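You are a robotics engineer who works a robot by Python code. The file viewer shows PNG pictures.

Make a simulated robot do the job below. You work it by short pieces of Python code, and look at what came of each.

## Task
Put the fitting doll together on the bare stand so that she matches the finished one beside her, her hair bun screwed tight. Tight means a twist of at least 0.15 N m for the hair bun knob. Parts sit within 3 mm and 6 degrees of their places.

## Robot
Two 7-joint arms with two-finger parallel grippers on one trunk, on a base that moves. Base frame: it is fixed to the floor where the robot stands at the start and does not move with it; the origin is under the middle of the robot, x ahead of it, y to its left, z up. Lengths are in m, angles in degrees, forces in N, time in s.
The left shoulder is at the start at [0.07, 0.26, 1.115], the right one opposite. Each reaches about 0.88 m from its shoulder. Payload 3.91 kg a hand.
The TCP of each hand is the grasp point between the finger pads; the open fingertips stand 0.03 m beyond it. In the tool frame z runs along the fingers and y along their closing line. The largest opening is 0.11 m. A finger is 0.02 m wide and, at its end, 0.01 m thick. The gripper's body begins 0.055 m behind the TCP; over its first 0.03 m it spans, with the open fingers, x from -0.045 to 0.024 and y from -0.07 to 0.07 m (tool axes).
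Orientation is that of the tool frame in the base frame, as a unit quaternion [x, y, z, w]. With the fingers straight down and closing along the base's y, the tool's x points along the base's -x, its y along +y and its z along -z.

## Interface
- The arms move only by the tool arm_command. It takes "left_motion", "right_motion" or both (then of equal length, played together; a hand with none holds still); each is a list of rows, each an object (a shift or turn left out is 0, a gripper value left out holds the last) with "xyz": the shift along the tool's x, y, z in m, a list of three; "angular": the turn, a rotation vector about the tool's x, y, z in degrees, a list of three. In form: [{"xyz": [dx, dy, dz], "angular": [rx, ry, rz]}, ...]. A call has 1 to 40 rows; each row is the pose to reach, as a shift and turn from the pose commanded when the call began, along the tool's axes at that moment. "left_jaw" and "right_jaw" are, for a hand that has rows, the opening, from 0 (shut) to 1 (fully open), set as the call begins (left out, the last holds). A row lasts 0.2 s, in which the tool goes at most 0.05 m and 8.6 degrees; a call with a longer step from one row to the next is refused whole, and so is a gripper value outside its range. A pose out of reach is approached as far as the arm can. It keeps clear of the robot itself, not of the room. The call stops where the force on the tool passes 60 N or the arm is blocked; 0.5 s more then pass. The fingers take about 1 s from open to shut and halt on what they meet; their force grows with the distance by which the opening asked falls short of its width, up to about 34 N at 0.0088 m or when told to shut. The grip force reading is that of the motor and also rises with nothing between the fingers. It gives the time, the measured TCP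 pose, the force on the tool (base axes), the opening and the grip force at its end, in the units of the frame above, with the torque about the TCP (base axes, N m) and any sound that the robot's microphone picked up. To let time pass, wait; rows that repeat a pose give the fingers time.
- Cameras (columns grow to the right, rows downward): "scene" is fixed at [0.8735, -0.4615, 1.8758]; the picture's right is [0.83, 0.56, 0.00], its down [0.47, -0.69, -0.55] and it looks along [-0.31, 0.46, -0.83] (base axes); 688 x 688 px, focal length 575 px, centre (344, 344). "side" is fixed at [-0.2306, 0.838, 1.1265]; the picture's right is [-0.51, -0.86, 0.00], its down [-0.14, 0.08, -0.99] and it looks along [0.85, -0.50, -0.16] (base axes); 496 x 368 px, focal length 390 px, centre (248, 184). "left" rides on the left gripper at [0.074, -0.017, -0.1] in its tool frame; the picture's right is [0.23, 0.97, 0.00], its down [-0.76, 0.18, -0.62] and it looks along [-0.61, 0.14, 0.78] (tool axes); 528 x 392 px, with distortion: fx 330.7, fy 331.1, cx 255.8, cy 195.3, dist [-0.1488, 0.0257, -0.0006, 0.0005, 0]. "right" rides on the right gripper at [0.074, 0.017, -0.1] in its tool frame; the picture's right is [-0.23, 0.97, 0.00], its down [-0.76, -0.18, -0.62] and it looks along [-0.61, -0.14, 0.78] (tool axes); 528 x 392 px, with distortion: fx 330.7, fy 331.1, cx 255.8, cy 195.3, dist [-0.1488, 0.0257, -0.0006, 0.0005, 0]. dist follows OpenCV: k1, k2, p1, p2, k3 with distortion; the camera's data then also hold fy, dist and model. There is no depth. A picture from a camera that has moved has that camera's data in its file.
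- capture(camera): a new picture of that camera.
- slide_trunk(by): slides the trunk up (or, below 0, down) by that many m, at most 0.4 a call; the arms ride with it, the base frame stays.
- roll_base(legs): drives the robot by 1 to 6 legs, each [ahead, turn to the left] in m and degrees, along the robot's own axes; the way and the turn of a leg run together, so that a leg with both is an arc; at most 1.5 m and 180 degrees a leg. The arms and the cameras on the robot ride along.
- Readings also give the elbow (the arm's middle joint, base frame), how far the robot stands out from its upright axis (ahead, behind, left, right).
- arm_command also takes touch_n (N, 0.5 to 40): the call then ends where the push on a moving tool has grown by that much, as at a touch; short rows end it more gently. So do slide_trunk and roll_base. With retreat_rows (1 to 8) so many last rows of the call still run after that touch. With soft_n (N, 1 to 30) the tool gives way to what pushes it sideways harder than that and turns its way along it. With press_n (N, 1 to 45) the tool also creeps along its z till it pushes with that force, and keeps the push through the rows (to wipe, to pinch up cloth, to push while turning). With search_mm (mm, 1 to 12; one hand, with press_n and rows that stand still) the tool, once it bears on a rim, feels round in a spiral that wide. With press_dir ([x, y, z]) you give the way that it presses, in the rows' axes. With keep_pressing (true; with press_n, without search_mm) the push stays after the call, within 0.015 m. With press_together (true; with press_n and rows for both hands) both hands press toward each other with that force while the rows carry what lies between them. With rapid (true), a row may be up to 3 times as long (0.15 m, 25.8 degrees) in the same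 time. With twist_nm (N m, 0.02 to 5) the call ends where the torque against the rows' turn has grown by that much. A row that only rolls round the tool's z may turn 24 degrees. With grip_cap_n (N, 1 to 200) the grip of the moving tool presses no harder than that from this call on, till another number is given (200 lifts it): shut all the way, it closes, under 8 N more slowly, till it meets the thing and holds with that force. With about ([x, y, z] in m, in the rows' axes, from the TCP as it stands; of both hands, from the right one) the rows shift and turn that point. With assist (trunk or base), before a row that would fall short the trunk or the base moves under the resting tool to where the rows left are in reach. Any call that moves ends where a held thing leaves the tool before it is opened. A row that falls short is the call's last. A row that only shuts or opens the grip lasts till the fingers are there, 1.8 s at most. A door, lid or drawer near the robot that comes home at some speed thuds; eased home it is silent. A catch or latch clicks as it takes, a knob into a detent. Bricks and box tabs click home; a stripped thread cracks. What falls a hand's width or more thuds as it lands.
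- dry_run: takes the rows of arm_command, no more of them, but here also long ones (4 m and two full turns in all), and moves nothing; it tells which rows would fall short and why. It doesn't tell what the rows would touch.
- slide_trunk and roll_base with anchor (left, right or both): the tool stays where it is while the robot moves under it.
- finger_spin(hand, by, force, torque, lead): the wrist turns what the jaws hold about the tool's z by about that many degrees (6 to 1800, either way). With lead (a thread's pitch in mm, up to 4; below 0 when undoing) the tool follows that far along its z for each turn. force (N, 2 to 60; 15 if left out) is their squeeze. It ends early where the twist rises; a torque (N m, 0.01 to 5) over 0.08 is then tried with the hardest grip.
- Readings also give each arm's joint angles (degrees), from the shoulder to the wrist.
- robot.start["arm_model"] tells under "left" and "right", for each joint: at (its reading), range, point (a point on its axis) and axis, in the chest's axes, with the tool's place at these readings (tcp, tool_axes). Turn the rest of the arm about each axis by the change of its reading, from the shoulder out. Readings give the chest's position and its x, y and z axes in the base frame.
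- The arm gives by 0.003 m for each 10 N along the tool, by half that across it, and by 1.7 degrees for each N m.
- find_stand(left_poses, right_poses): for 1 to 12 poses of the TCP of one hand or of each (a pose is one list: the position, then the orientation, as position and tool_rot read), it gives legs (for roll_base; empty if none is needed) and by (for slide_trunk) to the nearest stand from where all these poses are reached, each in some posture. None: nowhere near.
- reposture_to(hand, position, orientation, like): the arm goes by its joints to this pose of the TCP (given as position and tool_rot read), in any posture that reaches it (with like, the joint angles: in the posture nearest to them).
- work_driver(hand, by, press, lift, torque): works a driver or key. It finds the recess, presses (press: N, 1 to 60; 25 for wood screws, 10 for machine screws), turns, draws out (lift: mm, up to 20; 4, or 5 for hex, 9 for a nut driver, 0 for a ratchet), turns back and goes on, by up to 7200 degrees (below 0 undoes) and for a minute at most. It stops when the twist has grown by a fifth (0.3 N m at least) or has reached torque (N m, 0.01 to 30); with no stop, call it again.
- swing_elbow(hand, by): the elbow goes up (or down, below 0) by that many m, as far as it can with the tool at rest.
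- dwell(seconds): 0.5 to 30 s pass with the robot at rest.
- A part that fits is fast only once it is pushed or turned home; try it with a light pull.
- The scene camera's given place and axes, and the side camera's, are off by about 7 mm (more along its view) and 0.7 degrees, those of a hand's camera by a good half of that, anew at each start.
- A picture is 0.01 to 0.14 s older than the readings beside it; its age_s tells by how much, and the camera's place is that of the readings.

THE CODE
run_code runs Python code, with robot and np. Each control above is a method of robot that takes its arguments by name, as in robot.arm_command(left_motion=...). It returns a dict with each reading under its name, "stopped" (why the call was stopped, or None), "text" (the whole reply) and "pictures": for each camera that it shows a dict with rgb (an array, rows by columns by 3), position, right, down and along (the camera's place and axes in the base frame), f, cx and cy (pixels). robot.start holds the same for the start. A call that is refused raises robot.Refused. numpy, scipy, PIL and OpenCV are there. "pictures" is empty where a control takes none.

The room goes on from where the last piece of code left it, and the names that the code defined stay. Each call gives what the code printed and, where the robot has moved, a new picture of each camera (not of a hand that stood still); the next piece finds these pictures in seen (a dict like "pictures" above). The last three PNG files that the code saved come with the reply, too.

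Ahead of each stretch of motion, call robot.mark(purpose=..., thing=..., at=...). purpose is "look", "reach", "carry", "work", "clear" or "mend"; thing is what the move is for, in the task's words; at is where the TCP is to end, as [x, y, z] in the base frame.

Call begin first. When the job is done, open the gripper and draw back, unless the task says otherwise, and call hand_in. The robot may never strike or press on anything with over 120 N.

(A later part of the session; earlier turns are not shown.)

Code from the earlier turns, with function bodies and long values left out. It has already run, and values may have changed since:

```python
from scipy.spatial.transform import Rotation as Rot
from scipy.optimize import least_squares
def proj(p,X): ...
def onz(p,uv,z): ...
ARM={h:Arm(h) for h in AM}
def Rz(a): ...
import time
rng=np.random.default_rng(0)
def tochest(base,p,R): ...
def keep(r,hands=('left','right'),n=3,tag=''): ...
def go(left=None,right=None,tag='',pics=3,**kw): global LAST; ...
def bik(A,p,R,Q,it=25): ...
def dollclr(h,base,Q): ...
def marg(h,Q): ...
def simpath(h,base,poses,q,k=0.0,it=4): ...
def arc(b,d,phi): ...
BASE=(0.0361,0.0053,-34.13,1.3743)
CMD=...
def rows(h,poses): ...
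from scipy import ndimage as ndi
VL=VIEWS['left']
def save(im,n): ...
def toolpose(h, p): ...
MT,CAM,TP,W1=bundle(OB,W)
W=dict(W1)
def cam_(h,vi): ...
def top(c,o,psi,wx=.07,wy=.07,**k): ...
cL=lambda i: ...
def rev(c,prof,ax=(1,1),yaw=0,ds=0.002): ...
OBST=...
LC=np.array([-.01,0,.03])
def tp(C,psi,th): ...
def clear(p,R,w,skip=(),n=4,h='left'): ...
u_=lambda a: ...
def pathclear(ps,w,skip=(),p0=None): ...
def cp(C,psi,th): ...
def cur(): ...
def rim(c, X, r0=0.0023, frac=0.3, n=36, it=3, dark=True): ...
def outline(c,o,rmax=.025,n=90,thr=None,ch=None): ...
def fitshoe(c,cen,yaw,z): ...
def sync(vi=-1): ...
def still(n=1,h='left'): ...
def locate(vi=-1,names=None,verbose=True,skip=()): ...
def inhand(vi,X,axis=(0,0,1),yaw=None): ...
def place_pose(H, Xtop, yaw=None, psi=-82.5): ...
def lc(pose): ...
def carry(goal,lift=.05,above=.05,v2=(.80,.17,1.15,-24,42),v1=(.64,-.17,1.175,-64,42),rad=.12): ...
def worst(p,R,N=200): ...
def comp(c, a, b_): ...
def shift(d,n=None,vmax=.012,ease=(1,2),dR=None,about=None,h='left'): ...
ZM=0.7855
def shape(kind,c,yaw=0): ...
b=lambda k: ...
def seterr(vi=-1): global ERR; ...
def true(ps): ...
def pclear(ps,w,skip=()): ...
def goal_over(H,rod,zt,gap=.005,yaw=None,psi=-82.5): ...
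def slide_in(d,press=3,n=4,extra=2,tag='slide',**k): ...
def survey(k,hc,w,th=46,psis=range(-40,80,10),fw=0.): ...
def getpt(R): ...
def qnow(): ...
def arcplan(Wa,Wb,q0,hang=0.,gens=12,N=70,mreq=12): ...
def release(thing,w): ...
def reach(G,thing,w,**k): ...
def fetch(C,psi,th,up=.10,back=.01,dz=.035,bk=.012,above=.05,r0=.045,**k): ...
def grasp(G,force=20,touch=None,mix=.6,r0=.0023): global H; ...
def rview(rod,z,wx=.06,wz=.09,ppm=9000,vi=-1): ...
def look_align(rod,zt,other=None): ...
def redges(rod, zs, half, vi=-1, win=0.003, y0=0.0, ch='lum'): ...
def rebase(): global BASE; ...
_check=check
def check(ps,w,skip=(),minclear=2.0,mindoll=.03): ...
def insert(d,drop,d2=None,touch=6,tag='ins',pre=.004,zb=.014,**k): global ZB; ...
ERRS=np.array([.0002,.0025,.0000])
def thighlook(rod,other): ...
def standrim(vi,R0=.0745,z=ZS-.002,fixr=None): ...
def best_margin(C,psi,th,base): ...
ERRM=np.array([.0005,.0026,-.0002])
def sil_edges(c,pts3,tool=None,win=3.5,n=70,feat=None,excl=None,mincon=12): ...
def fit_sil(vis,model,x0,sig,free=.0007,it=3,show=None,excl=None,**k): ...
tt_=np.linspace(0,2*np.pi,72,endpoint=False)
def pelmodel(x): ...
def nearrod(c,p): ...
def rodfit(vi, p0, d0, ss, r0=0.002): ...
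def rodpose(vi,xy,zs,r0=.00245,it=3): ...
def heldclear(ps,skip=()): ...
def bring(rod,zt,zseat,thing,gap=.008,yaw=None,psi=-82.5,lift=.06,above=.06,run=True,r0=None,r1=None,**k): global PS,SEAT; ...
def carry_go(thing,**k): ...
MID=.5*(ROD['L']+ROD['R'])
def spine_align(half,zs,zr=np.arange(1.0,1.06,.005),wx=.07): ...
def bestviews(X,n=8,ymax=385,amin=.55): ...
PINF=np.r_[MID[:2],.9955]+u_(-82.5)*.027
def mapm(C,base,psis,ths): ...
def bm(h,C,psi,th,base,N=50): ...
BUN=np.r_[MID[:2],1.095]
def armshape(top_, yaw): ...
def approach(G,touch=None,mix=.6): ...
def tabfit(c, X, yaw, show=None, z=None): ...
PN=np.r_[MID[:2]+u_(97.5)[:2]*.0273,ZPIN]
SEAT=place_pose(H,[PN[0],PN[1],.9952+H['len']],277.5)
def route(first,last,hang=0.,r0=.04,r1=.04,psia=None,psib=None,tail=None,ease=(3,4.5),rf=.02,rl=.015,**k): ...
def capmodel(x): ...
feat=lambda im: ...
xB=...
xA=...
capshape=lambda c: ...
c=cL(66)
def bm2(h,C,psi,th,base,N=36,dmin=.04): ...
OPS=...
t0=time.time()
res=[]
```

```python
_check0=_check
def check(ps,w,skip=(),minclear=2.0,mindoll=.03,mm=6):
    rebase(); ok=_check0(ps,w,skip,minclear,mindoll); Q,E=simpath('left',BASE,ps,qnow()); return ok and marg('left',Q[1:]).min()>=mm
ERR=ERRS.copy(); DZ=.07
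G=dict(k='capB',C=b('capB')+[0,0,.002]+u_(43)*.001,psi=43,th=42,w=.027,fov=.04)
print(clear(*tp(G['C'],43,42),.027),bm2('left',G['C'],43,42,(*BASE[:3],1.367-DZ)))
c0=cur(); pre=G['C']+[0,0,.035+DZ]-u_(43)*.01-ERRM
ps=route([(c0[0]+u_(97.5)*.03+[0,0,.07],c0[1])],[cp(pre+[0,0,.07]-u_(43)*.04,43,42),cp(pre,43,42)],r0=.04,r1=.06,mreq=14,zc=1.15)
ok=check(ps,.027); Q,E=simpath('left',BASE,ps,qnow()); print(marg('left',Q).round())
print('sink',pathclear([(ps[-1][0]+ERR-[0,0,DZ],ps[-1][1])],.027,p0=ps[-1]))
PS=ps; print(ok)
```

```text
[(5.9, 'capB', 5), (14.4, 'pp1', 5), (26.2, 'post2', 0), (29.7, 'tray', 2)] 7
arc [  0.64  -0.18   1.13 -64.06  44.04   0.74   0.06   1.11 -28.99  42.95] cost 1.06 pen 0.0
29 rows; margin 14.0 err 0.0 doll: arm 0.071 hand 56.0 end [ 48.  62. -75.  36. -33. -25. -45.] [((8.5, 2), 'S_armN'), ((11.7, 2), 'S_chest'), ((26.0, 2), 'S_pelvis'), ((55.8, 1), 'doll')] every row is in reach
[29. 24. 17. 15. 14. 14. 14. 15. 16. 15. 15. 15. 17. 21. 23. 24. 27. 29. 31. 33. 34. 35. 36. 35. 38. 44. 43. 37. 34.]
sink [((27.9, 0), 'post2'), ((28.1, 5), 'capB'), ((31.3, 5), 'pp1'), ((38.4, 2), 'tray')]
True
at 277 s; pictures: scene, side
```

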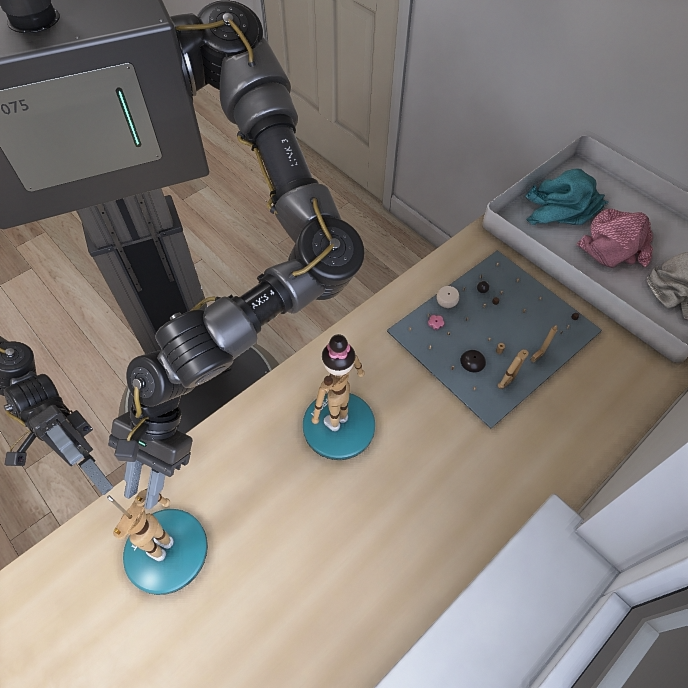

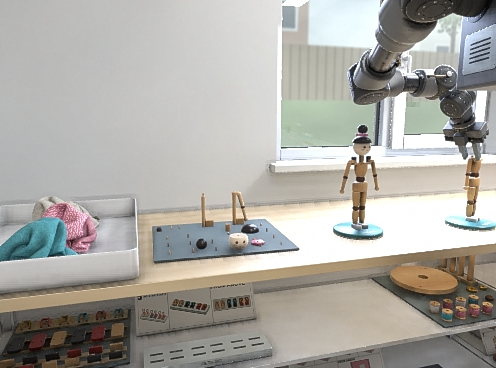

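```python
DZ=.085; PSI,TH=41,44
G=dict(k='capB',C=b('capB')+[0,0,.002]+u_(PSI)*.001,psi=PSI,th=TH,w=.027,fov=.04)
print(clear(*tp(G['C'],PSI,TH),.027),bm2('left',G['C'],PSI,TH,(*BASE[:3],1.367-DZ)))
c0=cur(); pre=G['C']+[0,0,.035+DZ]-u_(PSI)*.01-ERRM
ps=route([(c0[0]+u_(97.5)*.03+[0,0,.07],c0[1])],[cp(pre+[0,0,.06]-u_(PSI)*.04,PSI,TH),cp(pre,PSI,TH)],r0=.04,r1=.06,mreq=14,zc=1.15)
sk=pathclear([(ps[-1][0]+ERR-[0,0,DZ],ps[-1][1])],.027,p0=ps[-1]); print('sink',sk)
if check(ps,.027) and sk[0][0][0]>12:
    robot.mark(purpose='reach',thing='shoulder cap',at=[float(x) for x in tp(G['C'],PSI,TH)[0]])
    r=go(ps,tag='hovcapB',pics=2); R0=np.array(r['right_position']); L0=np.array(r['left_position']); cz=r['chest position'][2]
    if not r['stopped']:
        r=robot.slide_trunk(by=-DZ,anchor='right'); LAST=r; print(r['stopped'],r['left_position'],r['right_position'],r['chest position'],np.array(r['left_position'])-L0,np.array(r['right_position'])-R0,r['chest position'][2]-cz,r['right_joint angles'])
```

```text
[(5.9, 'capB', 5), (13.1, 'pp1', 5), (27.2, 'post2', 0), (29.7, 'tray', 2)] 30
arc [  0.65  -0.17   1.13 -66.37  42.08   0.73   0.08   1.11 -26.19  43.66] cost 1.06 pen 0.0
sink [((28.0, 0), 'post2'), ((28.2, 5), 'capB'), ((30.9, 5), 'pp1'), ((38.2, 2), 'tray')]
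29 rows; margin 14.0 err 0.0 doll: arm 0.071 hand 56.5 end [ 47.  66. -75.  44. -32. -28. -43.] [((8.4, 2), 'S_armN'), ((11.6, 2), 'S_chest'), ((26.0, 2), 'S_pelvis'), ((55.1, 6), 'doll')] every row is in reach
t 283.4 stopped None
left pos [0.8859, 0.4737, 0.9354] -cmd mm [ 0.7  2.7 -0.8] rot err [-0.03  0.11 -0.08] F [0.0, 0.1, -0.2] T [0.01, 0.0, 0.01] grip 0.0276 0.0 j [46.5, 65.6, -74.5, 42.1, -31.3, -27.0, -44.7]
  >> left joints allow a turn about the tool's z of: [170.0, -360.0]
None [0.8862, 0.4739, 0.8514] [0.3283, -0.4061, 0.9642] [0.0354, 0.0055, 1.2856] [ 0.0003  0.0002 -0.084 ] [0.0003 0.0001 0.0005] -0.08349999999999991 [-6.2, 30.9, -38.6, 117.9, 22.9, -3.8, -73.0]
at 285 s; pictures: scene, left, side
```

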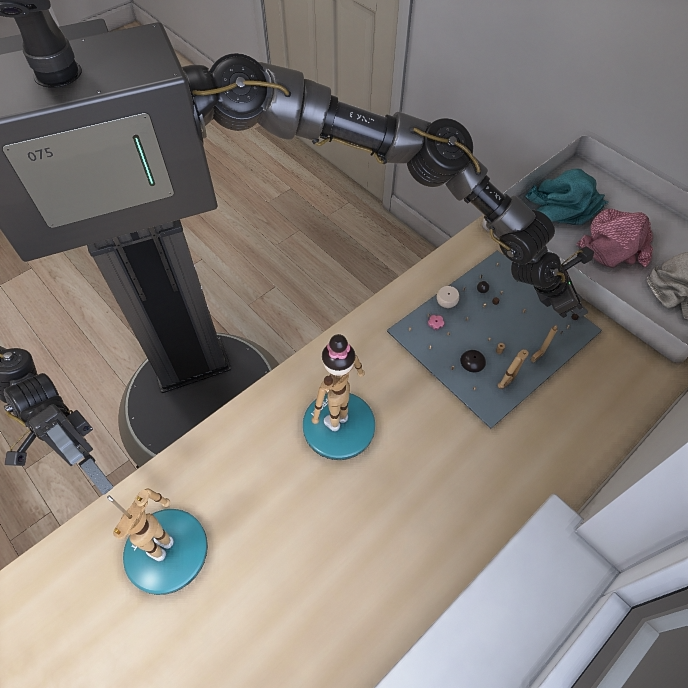

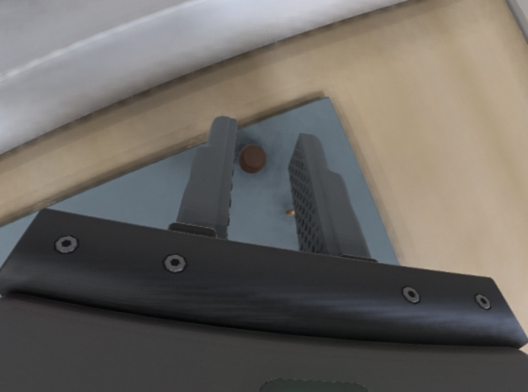

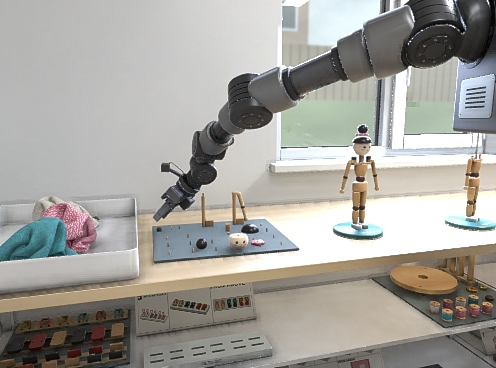

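```python
CMD['left']=(CMD['left'][0]-[0,0,.0845],CMD['left'][1]); rebase(); keep(r,['left'],4,'precapB'); VL[-1]['cmd']=CMD['left']; keep(r,['right'],3,'trunk down'); locate(); seterr()
def capm(x): return np.vstack([np.c_[x[0]+r_*np.cos(tt_),x[1]+r_*np.sin(tt_),np.full(72,x[2]+z)] for r_,z in ((.0073,0),(.0077,.003),(.0077,.006),(.006,.011))])
def capfit(vi,X0,show=None,**k):
    x,o=fit_sil([vi],capm,np.array([X0[0],X0[1],X0[2]-.011]),np.array([.005,.005,.0003]),free=1e-6,it=4,feat=k.pop('feat',feat),win=k.pop('win',4),show=show,**k); return np.r_[x[:2],x[2]+.011]
vi=len(VL)-1; X=capfit(vi,W['capB'],show='c.png'); print((X-W['capB'])*1000); capfit(vi-1,W['capB'])
save(top(cam_('left',vi),X,PSI,.05,.05,ppm=12000,grid=.005,gam=.7),'a.png'); save(rview(PN,.98,.12,.1,8000),'b.png')
```

```text
view 83 shift [0. 0. 0.] [0. 0. 0.] true-cmd [ 1.2  3.3 -0.7] [-0.02  0.03 -0.18] {}
fit [0.9018 0.4877 0.791 ] +- [0.0002 0.0001 0.0008] offs [-0. -0.] n [52] med 0.34
[-0.9497 -0.7212  5.5107]
fit [0.9036 0.4879 0.7855] +- [0.0001 0.0001 0.0003] offs [ 0. -0.] n [34] med 0.2
at 285 s; pictures: c.png, a.png, b.png
```

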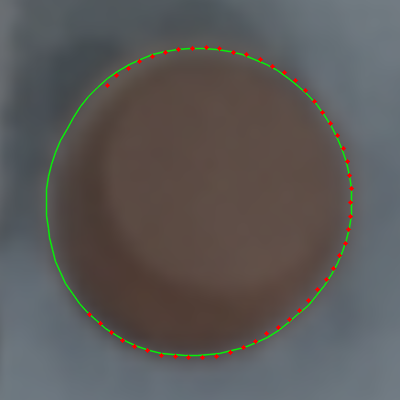

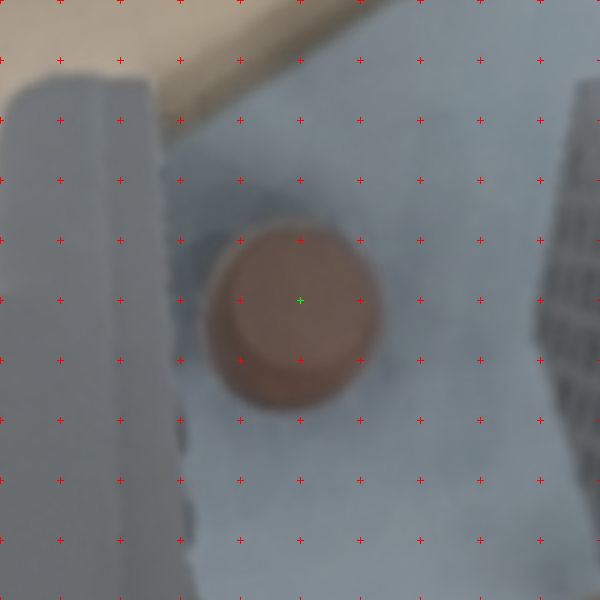

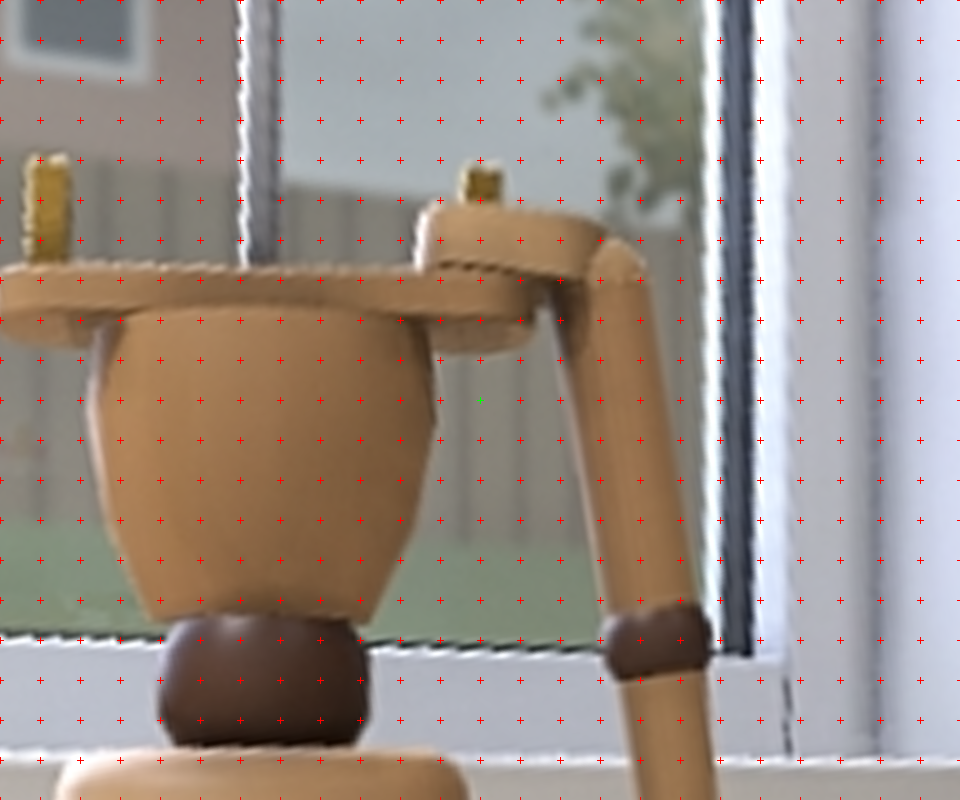

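```python
def capfit(vi,X0,show=None,**k):
    m=lambda x:np.vstack([np.c_[x[0]+(r_+x[2])*np.cos(tt_),x[1]+(r_+x[2])*np.sin(tt_),np.full(72,X0[2]-.011+z)] for r_,z in ((.0073,0),(.0077,.003),(.0077,.006),(.006,.011))])
    x,o=fit_sil([vi],m,np.array([X0[0],X0[1],0]),np.array([.005,.005,.0003]),free=1e-6,it=4,feat=k.pop('feat',feat),win=k.pop('win',4),show=show,**k); return np.r_[x[:2],X0[2]]
def disc(c,X,r0,win=.0012,n=48,it=3,ang=None):
    # centre of a level disc's edge, from the strongest colour step near its radius
    im=c['rgbf']; X=np.array(X,float); th=np.linspace(0,2*np.pi,n,endpoint=False) if ang is None else np.radians(ang); d=np.c_[np.cos(th),np.sin(th),np.zeros(len(th))]
    for _ in range(it):
        P=[]
        for dd in d:
            t=r0+np.linspace(-win,win,49); uv=proj(c,X+t[:,None]*dd); I=ndi.map_coordinates(im.mean(-1),[uv[:,1],uv[:,0]],order=3)
            g=np.abs(ndi.gaussian_filter1d(I,2,order=1,mode='nearest')); j=g.argmax()
            if 2<j<46: sel=(np.abs(np.arange(49)-j)<10)&(g>.6*g[j]); P.append((X+dd*(t[sel]*g[sel]).sum()/g[sel].sum())[:2])
        P=np.array(P); s=least_squares(lambda a:np.r_[(np.linalg.norm(P-a[:2],axis=1)-a[2])*1e4,(a[2]-r0)*5e3],[X[0],X[1],r0],loss='cauchy',x_scale=.001); X[:2]=s.x[:2]
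    return X,s.x[2],np.median(np.abs(s.fun))/10,len(P)
X=capfit(83,W['capB']); print((X-W['capB'])*1000,disc(cam_('left',83),X,.006))
W['capB']=X; OBST['capB']=capshape(b('capB')); G['C']=b('capB')+[0,0,.002]+u_(PSI)*.001
if approach(G,mix=.7,touch=5):
    vi=len(VL)-1; X=capfit(vi,W['capB']); p,R=TP['left',vi]; off=(p+R@LC-b('capB')-(X-W['capB']))@Rz(PSI)*1000; print('corner - cap foot',off.round(1))
    if abs(off[1])<2 and abs(off[0]-1)<1.5 and off[2]<3.5:
        r=go(still(),tag='gripcapB',left_jaw=0,grip_cap_n=25,pics=6); locate(); seterr()
    save(np.hstack([top(cam_('left',i),X,PSI,.03,.03,ppm=20000,grid=.003,gam=.6) for i in (vi,len(VL)-1)]),'a.png')
```

```text
fit [0.9031 0.488  0.0002] +- [0.     0.0001 0.    ] offs [ 0. -0.] n [52] med 0.36
[ 0.3873 -0.4062  0.    ] (array([0.9036, 0.488 , 0.7965]), np.float64(0.006195670797309909), np.float64(0.16189309278803138), 48)
6 [((5.9, 5), 'capB'), ((13.1, 5), 'pp1'), ((25.8, 0), 'post2'), ((29.7, 2), 'tray')]
t 287.6 stopped None
left pos [0.896, 0.4781, 0.8159] -cmd mm [ 3.4  1.5 -0.7] rot err [ 0.01  0.01 -0.1 ] F [-0.2, 0.4, 2.0] T [0.06, 0.03, 0.01] grip 0.0276 0.3 j [47.4, 56.4, -79.5, 23.3, -26.6, -17.1, -47.4]
  >> left joints allow a turn about the tool's z of: [170.0, -360.0]
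view 84 shift [0. 0. 0.] [0. 0. 0.] true-cmd [ 3.   2.4 -0.9] [ 0.01  0.   -0.12] {}
fit [0.9044 0.4875 0.0001] +- [0.0001 0.0001 0.0001] offs [ 0. -0.] n [30] med 0.41
corner - cap foot [ 1.4 -0.6  1.6]
t 288.8 stopped None
left pos [0.8955, 0.4788, 0.8163] -cmd mm [ 2.9  2.2 -0.3] rot err [ 0.07 -0.35 -0.25] F [0.6, 0.2, 3.4] T [0.03, -0.02, -0.01] grip 0.0154 20.5 j [47.3, 56.4, -79.5, 23.6, -26.3, -17.5, -47.2]
  >> left joints allow a turn about the tool's z of: [170.0, -360.0]
view 85 shift [0. 0. 0.] [0. 0. 0.] true-cmd [ 2.6  2.8 -0.7] [ 0.24 -0.25 -0.12] {}
at 289 s; pictures: scene, left, side, a.png
```

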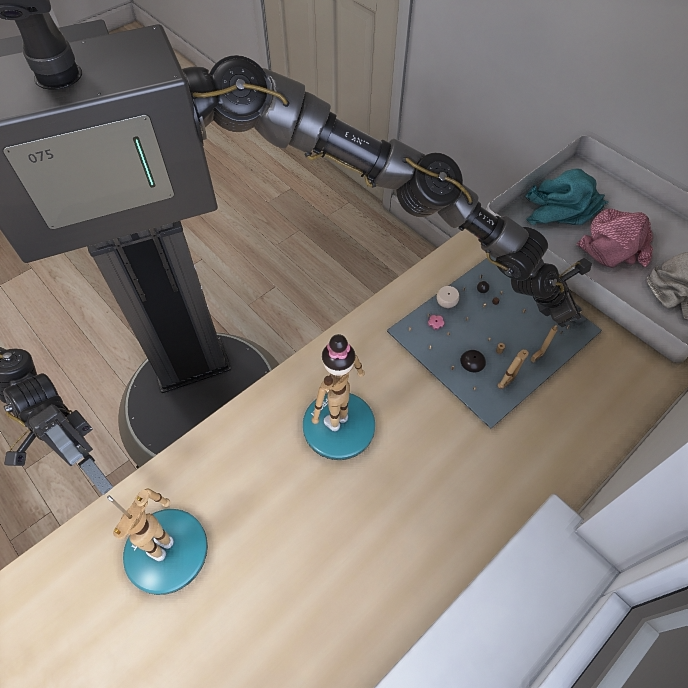

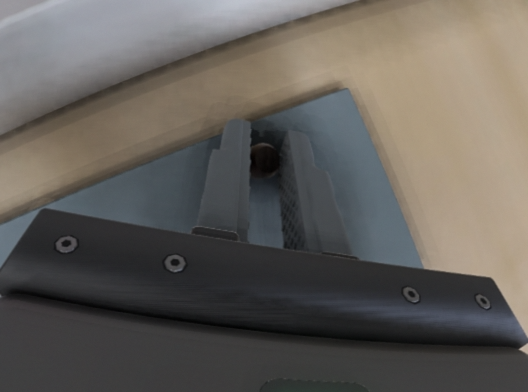

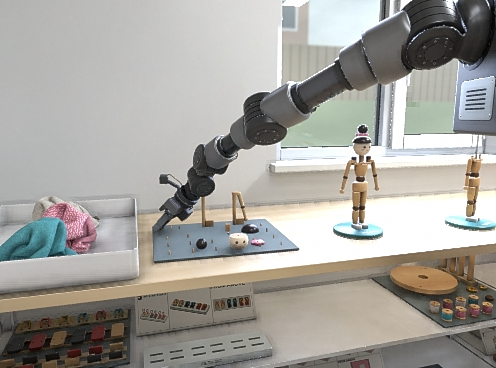

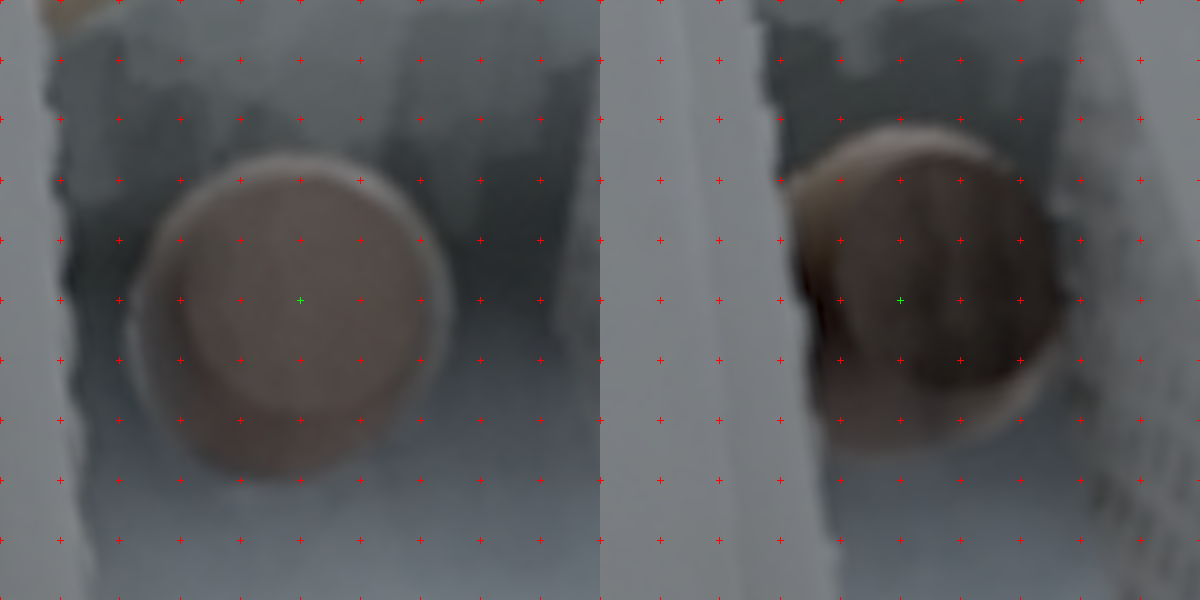

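```python
Xc=X+u_(PSI-90)*.0021+u_(PSI)*.0015; H=inhand(85,Xc,yaw=73.5); H.update(len=.011,k='capB',w=.0154); print(H['top']*1000); OBST.pop('capB')
p,R=TP['left',85]; H['pts']=(capshape(Xc-[0,0,.011])-p)@R
PN=np.r_[MID[:2]+u_(97.5)[:2]*.0277,1.0100]
ok=bring(PN,1.0100,1.002,'shoulder cap',gap=.006,yaw=277.5,lift=.13,r0=.07,above=.05,r1=.028,run=False,mreq=14,zc=1.15,ease=(4,4.5))
Q,E=simpath('left',BASE,PS,qnow()); print(marg('left',Q).round(),getpt(PS[-1][1]),dollclr('left',BASE,Q).round(3))
```

```text
[-3.6797  2.0796 23.4693]
seat [(1.9, 'S_armN', 5), (5.8, 'S_chest', 5), (7.1, 'S_pelvis', 2), (52.8, 'S_waist', 2)]
arc [  0.73   0.01   1.1  -45.98  47.31   0.66  -0.12   1.14 -73.05  46.1 ] cost 1.17 pen 0.0
held [(np.float64(6.1), 'S_chest'), (np.float64(14.0), 'S_armN'), (np.float64(18.2), 'S_pelvis'), (np.float64(27.6), 'pp1'), (np.float64(49.1), 'tray'), (np.float64(52.7), 'pp2')]
32 rows; margin 17.0 err 0.0 doll: arm 0.048 hand 55.4 end [  78.   11.  -77.   80.  -56.   -1. -108.] [((6.4, 5), 'S_chest'), ((8.4, 2), 'S_pelvis'), ((15.2, 5), 'S_armN'), ((20.7, 5), 'pp1')] every row is in reach
NOT RUN
[26. 34. 41. 44. 37. 40. 40. 39. 39. 38. 35. 30. 27. 25. 24. 24. 23. 22. 19. 17. 17. 17. 18. 19. 20. 21. 23. 24. 25. 27. 28. 28.] (np.float64(-115.12431016430331), np.float64(44.3412388263364)) [0.287 0.304 0.32  0.338 0.349 0.346 0.324 0.303 0.28  0.259 0.24  0.224 0.205 0.188 0.174 0.163 0.146 0.129 0.118 0.11  0.1   0.095 0.097 0.106 0.122 0.112
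 0.097 0.083 0.072 0.059 0.051 0.048]
at 289 s; pictures: scene, side
```

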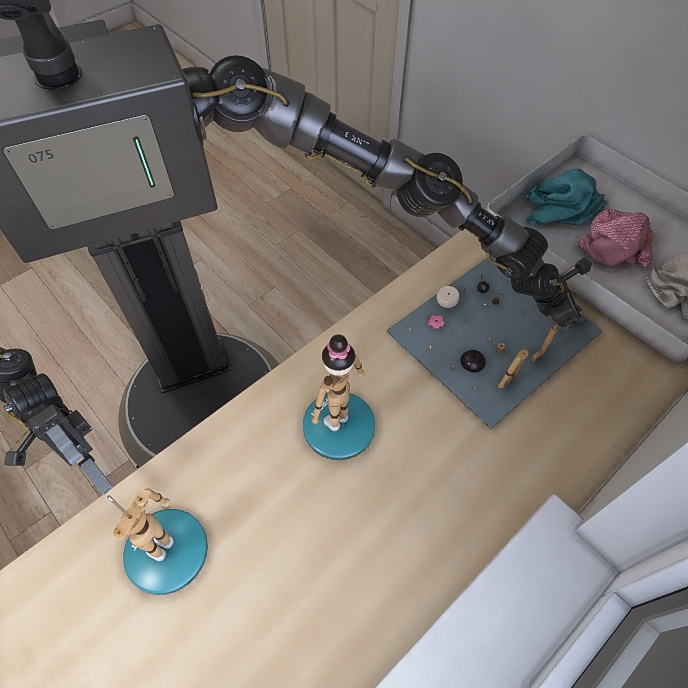

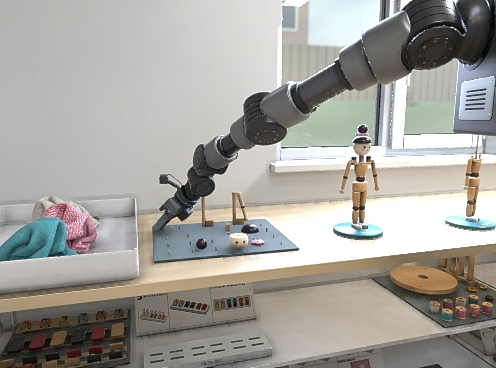

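```python
H['top'][1]=.0006
ok=bring(PN,1.0100,1.002,'shoulder cap',gap=.007,yaw=277.5,lift=.13,r0=.07,above=.05,r1=.028,run=False,mreq=14,zc=1.15,ease=(4,4.5))
Q,E=simpath('left',BASE,PS+[(SEAT[0]-ERRS,SEAT[1])],qnow()); print(marg('left',Q).min(),dollclr('left',BASE,Q)[-3:].round(3))
if check(PS,.0154) and dollclr('left',BASE,Q).min()>.03:
    carry_go('shoulder cap')
    vi=len(VL)-1; p,R=toolpose('left',VL[-1]); Xt=p+R@H['top']; print('bottom-pin by readings',((Xt-R@H['axis']*H['len']-PN)@Rz(-82.5)*1000).round(1),'axis',R@H['axis'])
    c=cam_('left',vi)
    save(np.hstack([top(c,np.r_[MID[:2],.9952],-82.5,.04,.09,ppm=10000,grid=.005),top(c,Xt,-82.5,.03,.03,ppm=30000,grid=.002)]),'a.png'); save(rview(PN,1.01,.07,.06,14000),'b.png')
```

```text
seat [(2.1, 'S_armN', 5), (7.1, 'S_pelvis', 2), (7.3, 'S_chest', 5), (52.8, 'S_waist', 2)]
arc [  0.77   0.05   1.1  -41.04  44.04   0.64  -0.17   1.14 -79.51  45.14] cost 1.18 pen 0.0
held [(np.float64(6.4), 'S_chest'), (np.float64(15.0), 'S_armN'), (np.float64(19.0), 'S_pelvis'), (np.float64(27.6), 'pp1'), (np.float64(49.1), 'tray'), (np.float64(52.7), 'pp2')]
32 rows; margin 16.0 err 0.0 doll: arm 0.049 hand 56.3 end [  78.   11.  -76.   81.  -56.   -2. -108.] [((7.6, 5), 'S_chest'), ((8.4, 2), 'S_pelvis'), ((16.2, 5), 'S_armN'), ((20.7, 5), 'pp1')] every row is in reach
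NOT RUN
16.210235096289775 [0.051 0.049 0.041]
32 rows; margin 16.0 err 0.0 doll: arm 0.049 hand 56.3 end [  78.   11.  -76.   81.  -56.   -2. -108.] [((7.6, 5), 'S_chest'), ((8.4, 2), 'S_pelvis'), ((16.2, 5), 'S_armN'), ((20.7, 5), 'pp1')] every row is in reach
t 295.6 stopped None
left pos [0.4742, -0.39, 1.0473] -cmd mm [ 1.2  1.  -0.1] rot err [ 0.   -0.07  0.03] F [0.1, 0.3, 0.1] T [0.01, -0.03, 0.02] grip 0.0154 21.0 j [77.5, 11.6, -76.3, 81.3, -55.9, -2.0, -108.0]
  >> left joints allow a turn about the tool's z of: [100.0, -290.0]
bottom-pin by readings [0.8 1.1 7.1] axis [-0.0018  0.001   1.    ]
at 296 s; pictures: scene, left, side, a.png, b.png
```

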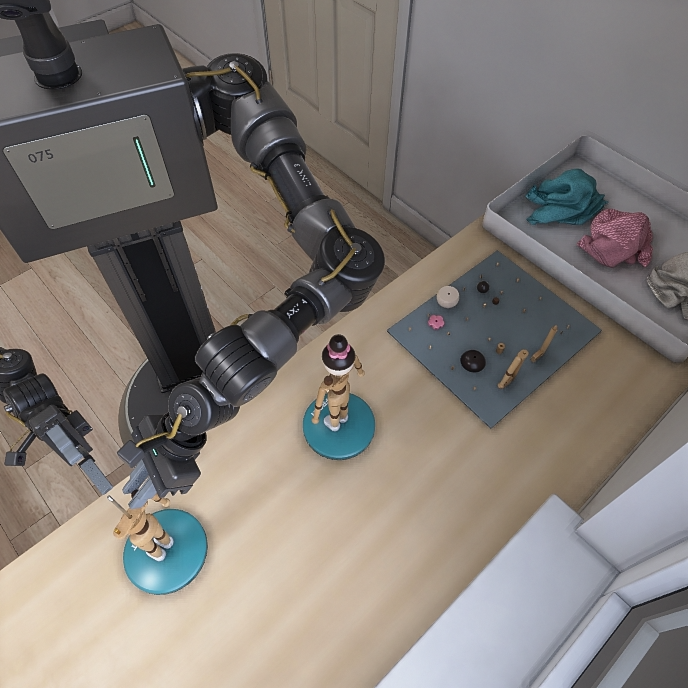

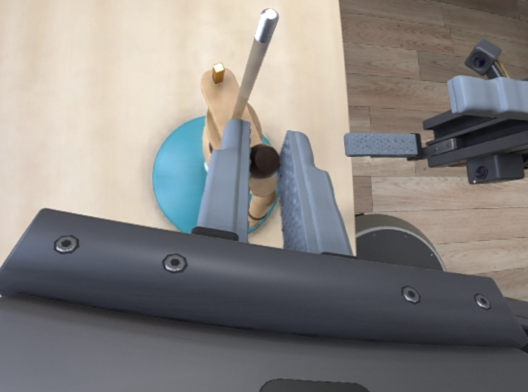

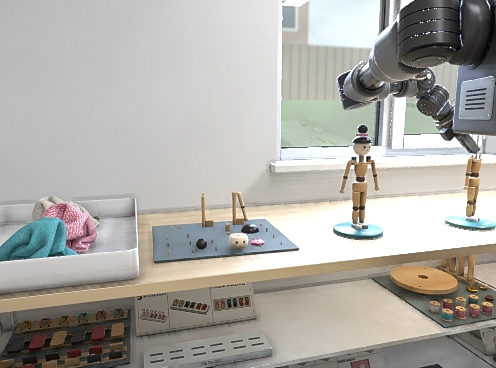

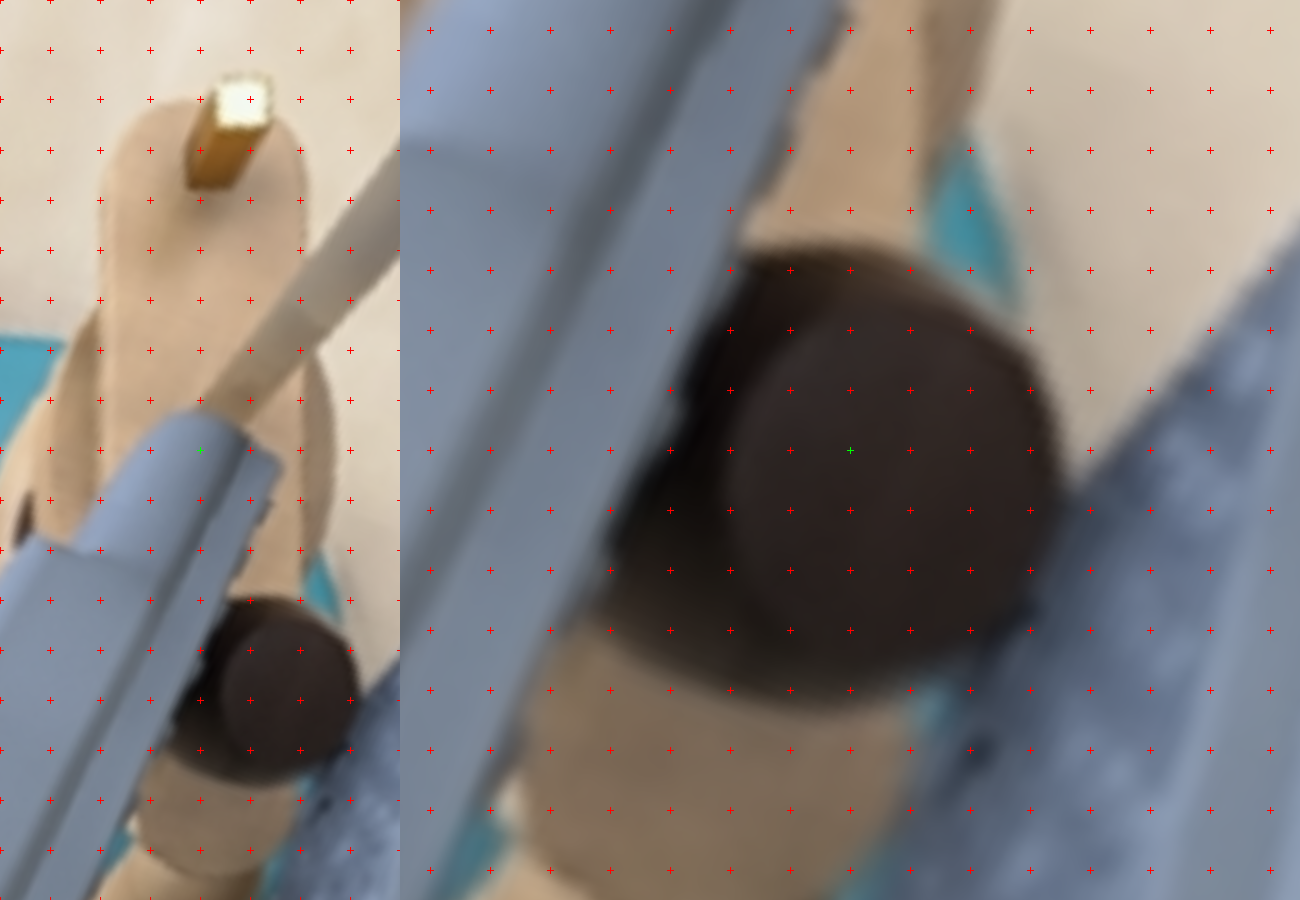

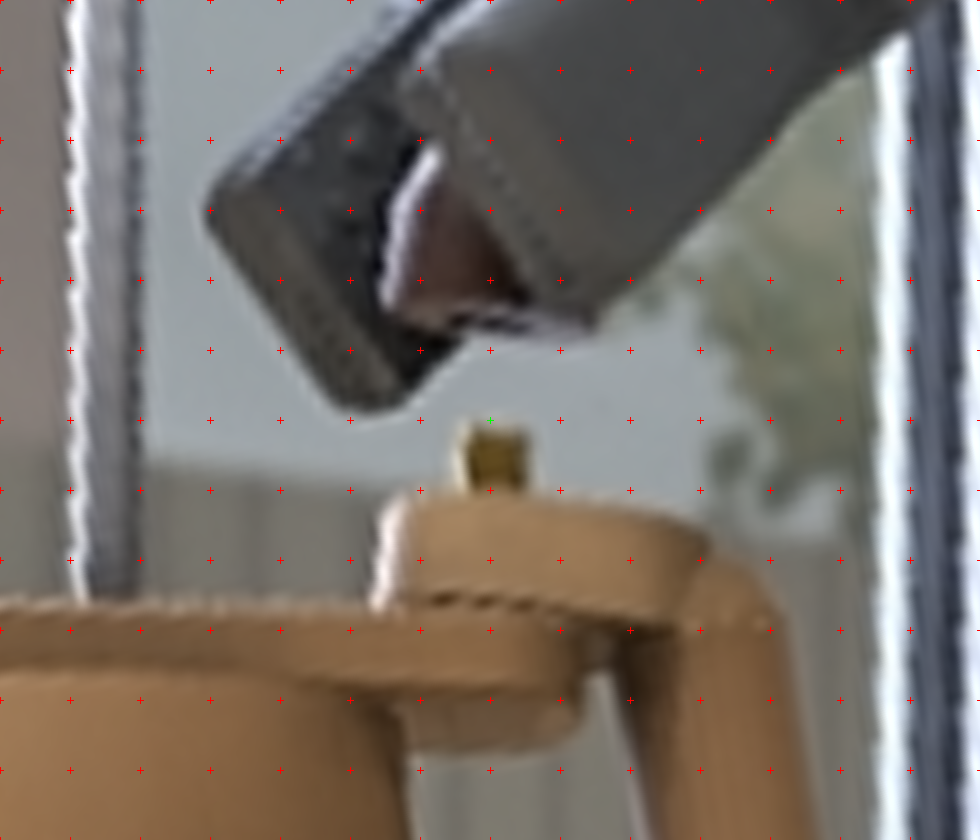

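```python
vi=len(VL)-1; p,R=toolpose('left',VL[vi]); Xt=p+R@H['top']; Xt=Xt+.0019*u_(146)
ax=np.sin(np.radians(15))*u_(155)+[0,0,np.cos(np.radians(15))]; Xt[2]=1.0171+.011*ax[2]
H['top']=R.T@(Xt-p); H['axis']=R.T@ax; Xb=Xt-ax*.011; bt=R.T@(Xb-p)
dR=Rot.from_rotvec(np.cross(ax,[0,0,1])/np.linalg.norm(np.cross(ax,[0,0,1]))*np.radians(15)).as_matrix()
d=-.0015*u_(7.5)+.0001*u_(97.5)-[0,0,.001]
ps=shift(d,dR=dR,about=bt,ease=(1.5,2.5),n=5)
e=p-CMD['left'][0]; print(e*1000); ERR=e.copy()
print(pclear(ps,.0154)); print('seat',clear(ps[-1][0]+e-[0,0,.014],ps[-1][1],.0154),clear(ps[-1][0]+e-[0,0,.014],ps[-1][1],.022))
Q,E=simpath('left',BASE,ps+[(ps[-1][0]-[0,0,.014],ps[-1][1])],qnow()); print(marg('left',Q).round(),dollclr('left',BASE,Q).round(3),np.degrees(Q[-1]).round())
```

```text
[1.3695 1.8571 0.0847]
[((6.3, 2), 'S_pelvis'), ((7.1, 2), 'S_chest'), ((13.7, 2), 'S_armN'), ((62.0, 2), 'S_waist')]
seat [(0.5, 'S_armN', 2), (2.1, 'S_chest', 5), (6.3, 'S_pelvis', 2), (48.3, 'S_waist', 2)] [(3.7, 'S_armN', 2), (5.4, 'S_chest', 5), (6.4, 'S_pelvis', 2), (47.6, 'S_waist', 2)]
[27. 26. 24. 23. 23. 24.] [0.048 0.048 0.049 0.05  0.05  0.043] [  77.    7.  -76.   66.  -60.   14. -108.]
at 296 s; pictures: none, as the robot has not moved
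```

```python
robot.mark(purpose='mend',thing='shoulder cap',at=[float(x) for x in ps[-1][0]+e])
r=go(ps,tag='upright',pics=5); keep(r,['right'],6,'upright')
vi=len(VL)-1; p,R=toolpose('left',VL[-1]); Xt=p+R@H['top']; print('bottom-pin by readings',((Xt-R@H['axis']*H['len']-PN)@Rz(-82.5)*1000).round(1),'axis',R@H['axis'])
c=cam_('left',vi)
save(np.hstack([top(c,np.r_[MID[:2],.9952],-82.5,.04,.09,ppm=10000,grid=.005),top(c,Xt,-82.5,.03,.03,ppm=30000,grid=.002,gam=.7)]),'a.png'); save(rview(PN,1.01,.06,.05,18000),'b.png')
```

```text
t 296.8 stopped None
left pos [0.4797, -0.3909, 1.0447] -cmd mm [ 1.1  3.5 -0.7] rot err [-0.08 -0.17 -0.06] F [0.0, -1.0, -1.0] T [0.0, -0.02, 0.01] grip 0.0154 19.8 j [78.5, 8.0, -75.3, 67.6, -61.0, 13.4, -106.6]
  >> left joints allow a turn about the tool's z of: [110.0, -290.0]
bottom-pin by readings [-0.9  0.4  5.6] axis [-0.0006  0.002   1.    ]
at 297 s; pictures: scene, left, side, a.png, b.png
```

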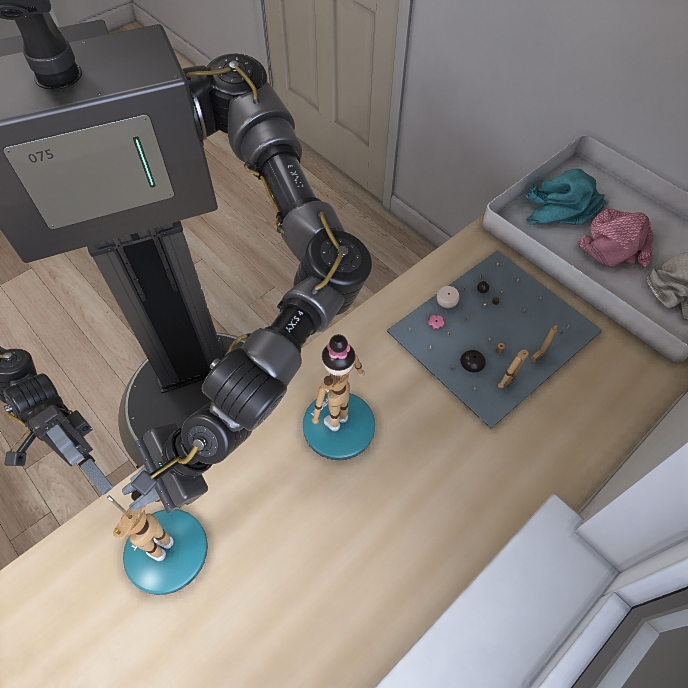

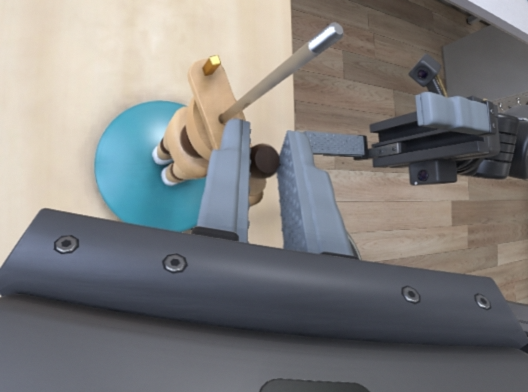

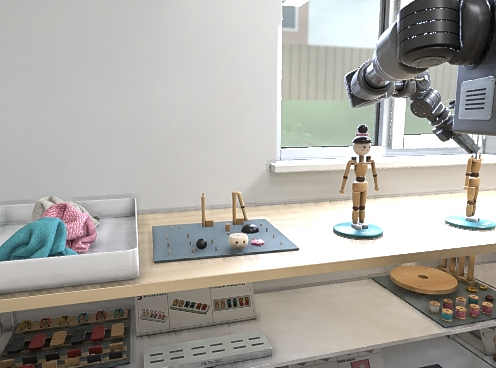

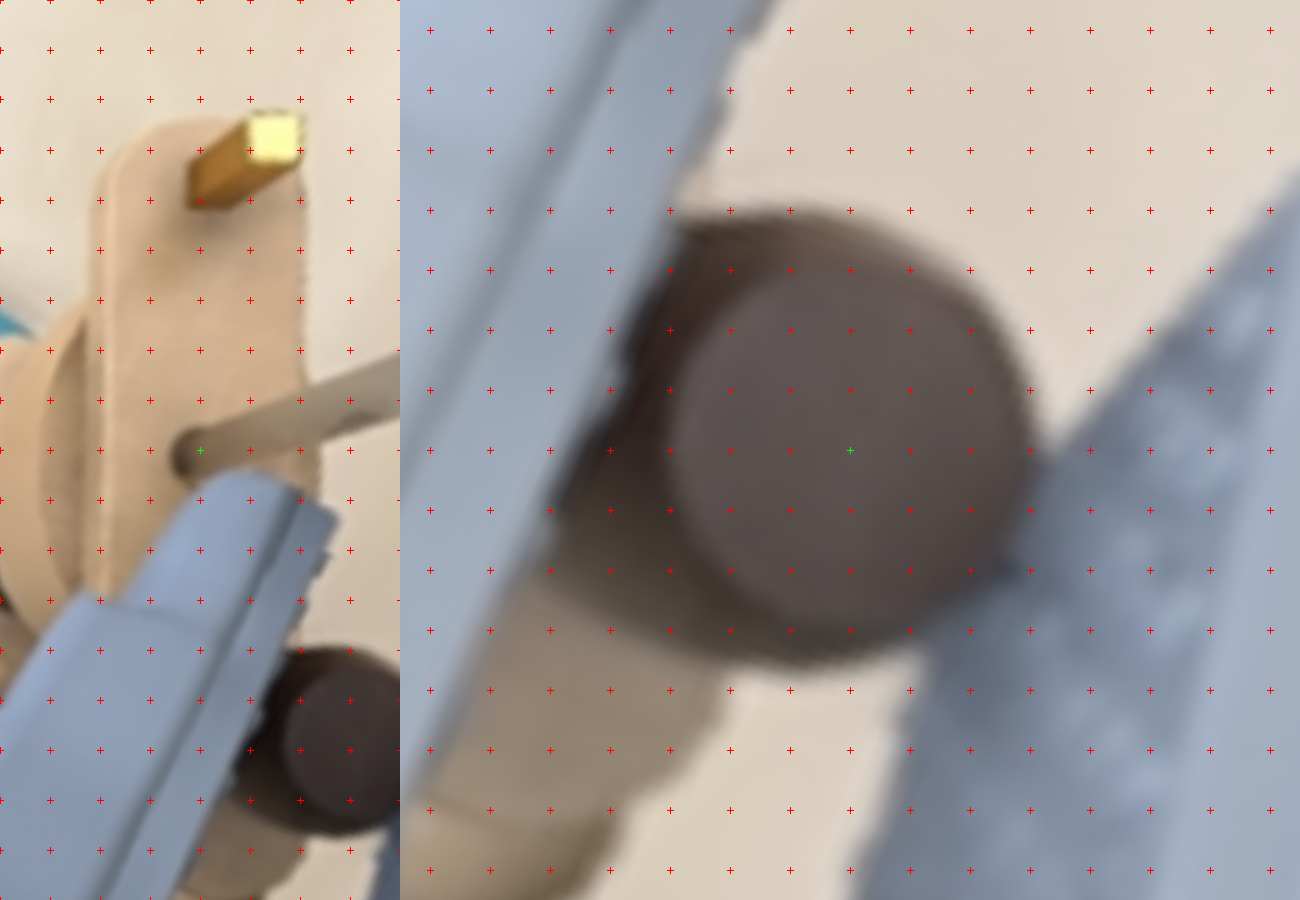

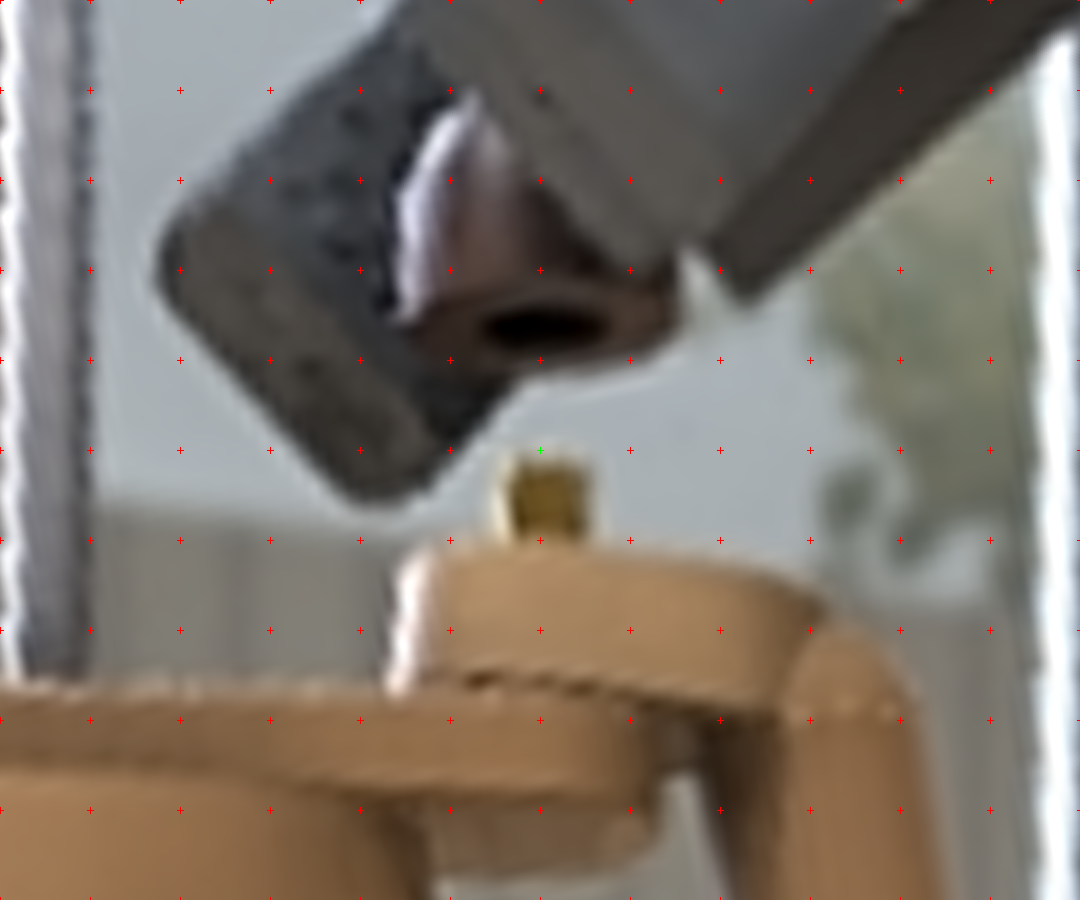

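```python
robot.mark(purpose='work',thing='shoulder cap',at=[float(x) for x in p-[0,0,.014]])
d=-.0003*u_(7.5)+.0001*u_(97.5)
r=insert(d,.0165,touch=6,pre=.002)
vi=len(VL)-1; c=cam_('left',vi); save(top(c,np.r_[MID[:2],.9952],-82.5,.06,.11,ppm=8000,grid=.005),'a.png'); save(rview(PN,1.0,.08,.06,13000),'b.png')
```

```text
t 298.8 stopped stopped in row 7 (left hand): the force on the tool changed by as much as was asked; the commanded pose now lies on the row's line, as far along as the tool got
left pos [0.4784, -0.3924, 1.0338] -cmd mm [0. 0. 0.] rot err [-0.21 -0.28  0.11] F [0.4, -0.5, 1.2] T [-0.05, -0.02, 0.03] grip 0.015 18.4 j [77.6, 7.9, -76.0, 66.8, -60.0, 13.3, -107.6]
  >> left joints allow a turn about the tool's z of: [110.0, -290.0] | stopped in row 7 (left hand): the force on the tool changed by as much as was asked; the commanded pose now lies on the row's line, as far along as the tool got
top [ 0.4666 -0.4011  1.0156] bottom z 1.0046 axis [-0.0017  0.0024  1.    ]
yaw 276.6317251405005
at 299 s; pictures: scene, left, side, a.png, b.png
```

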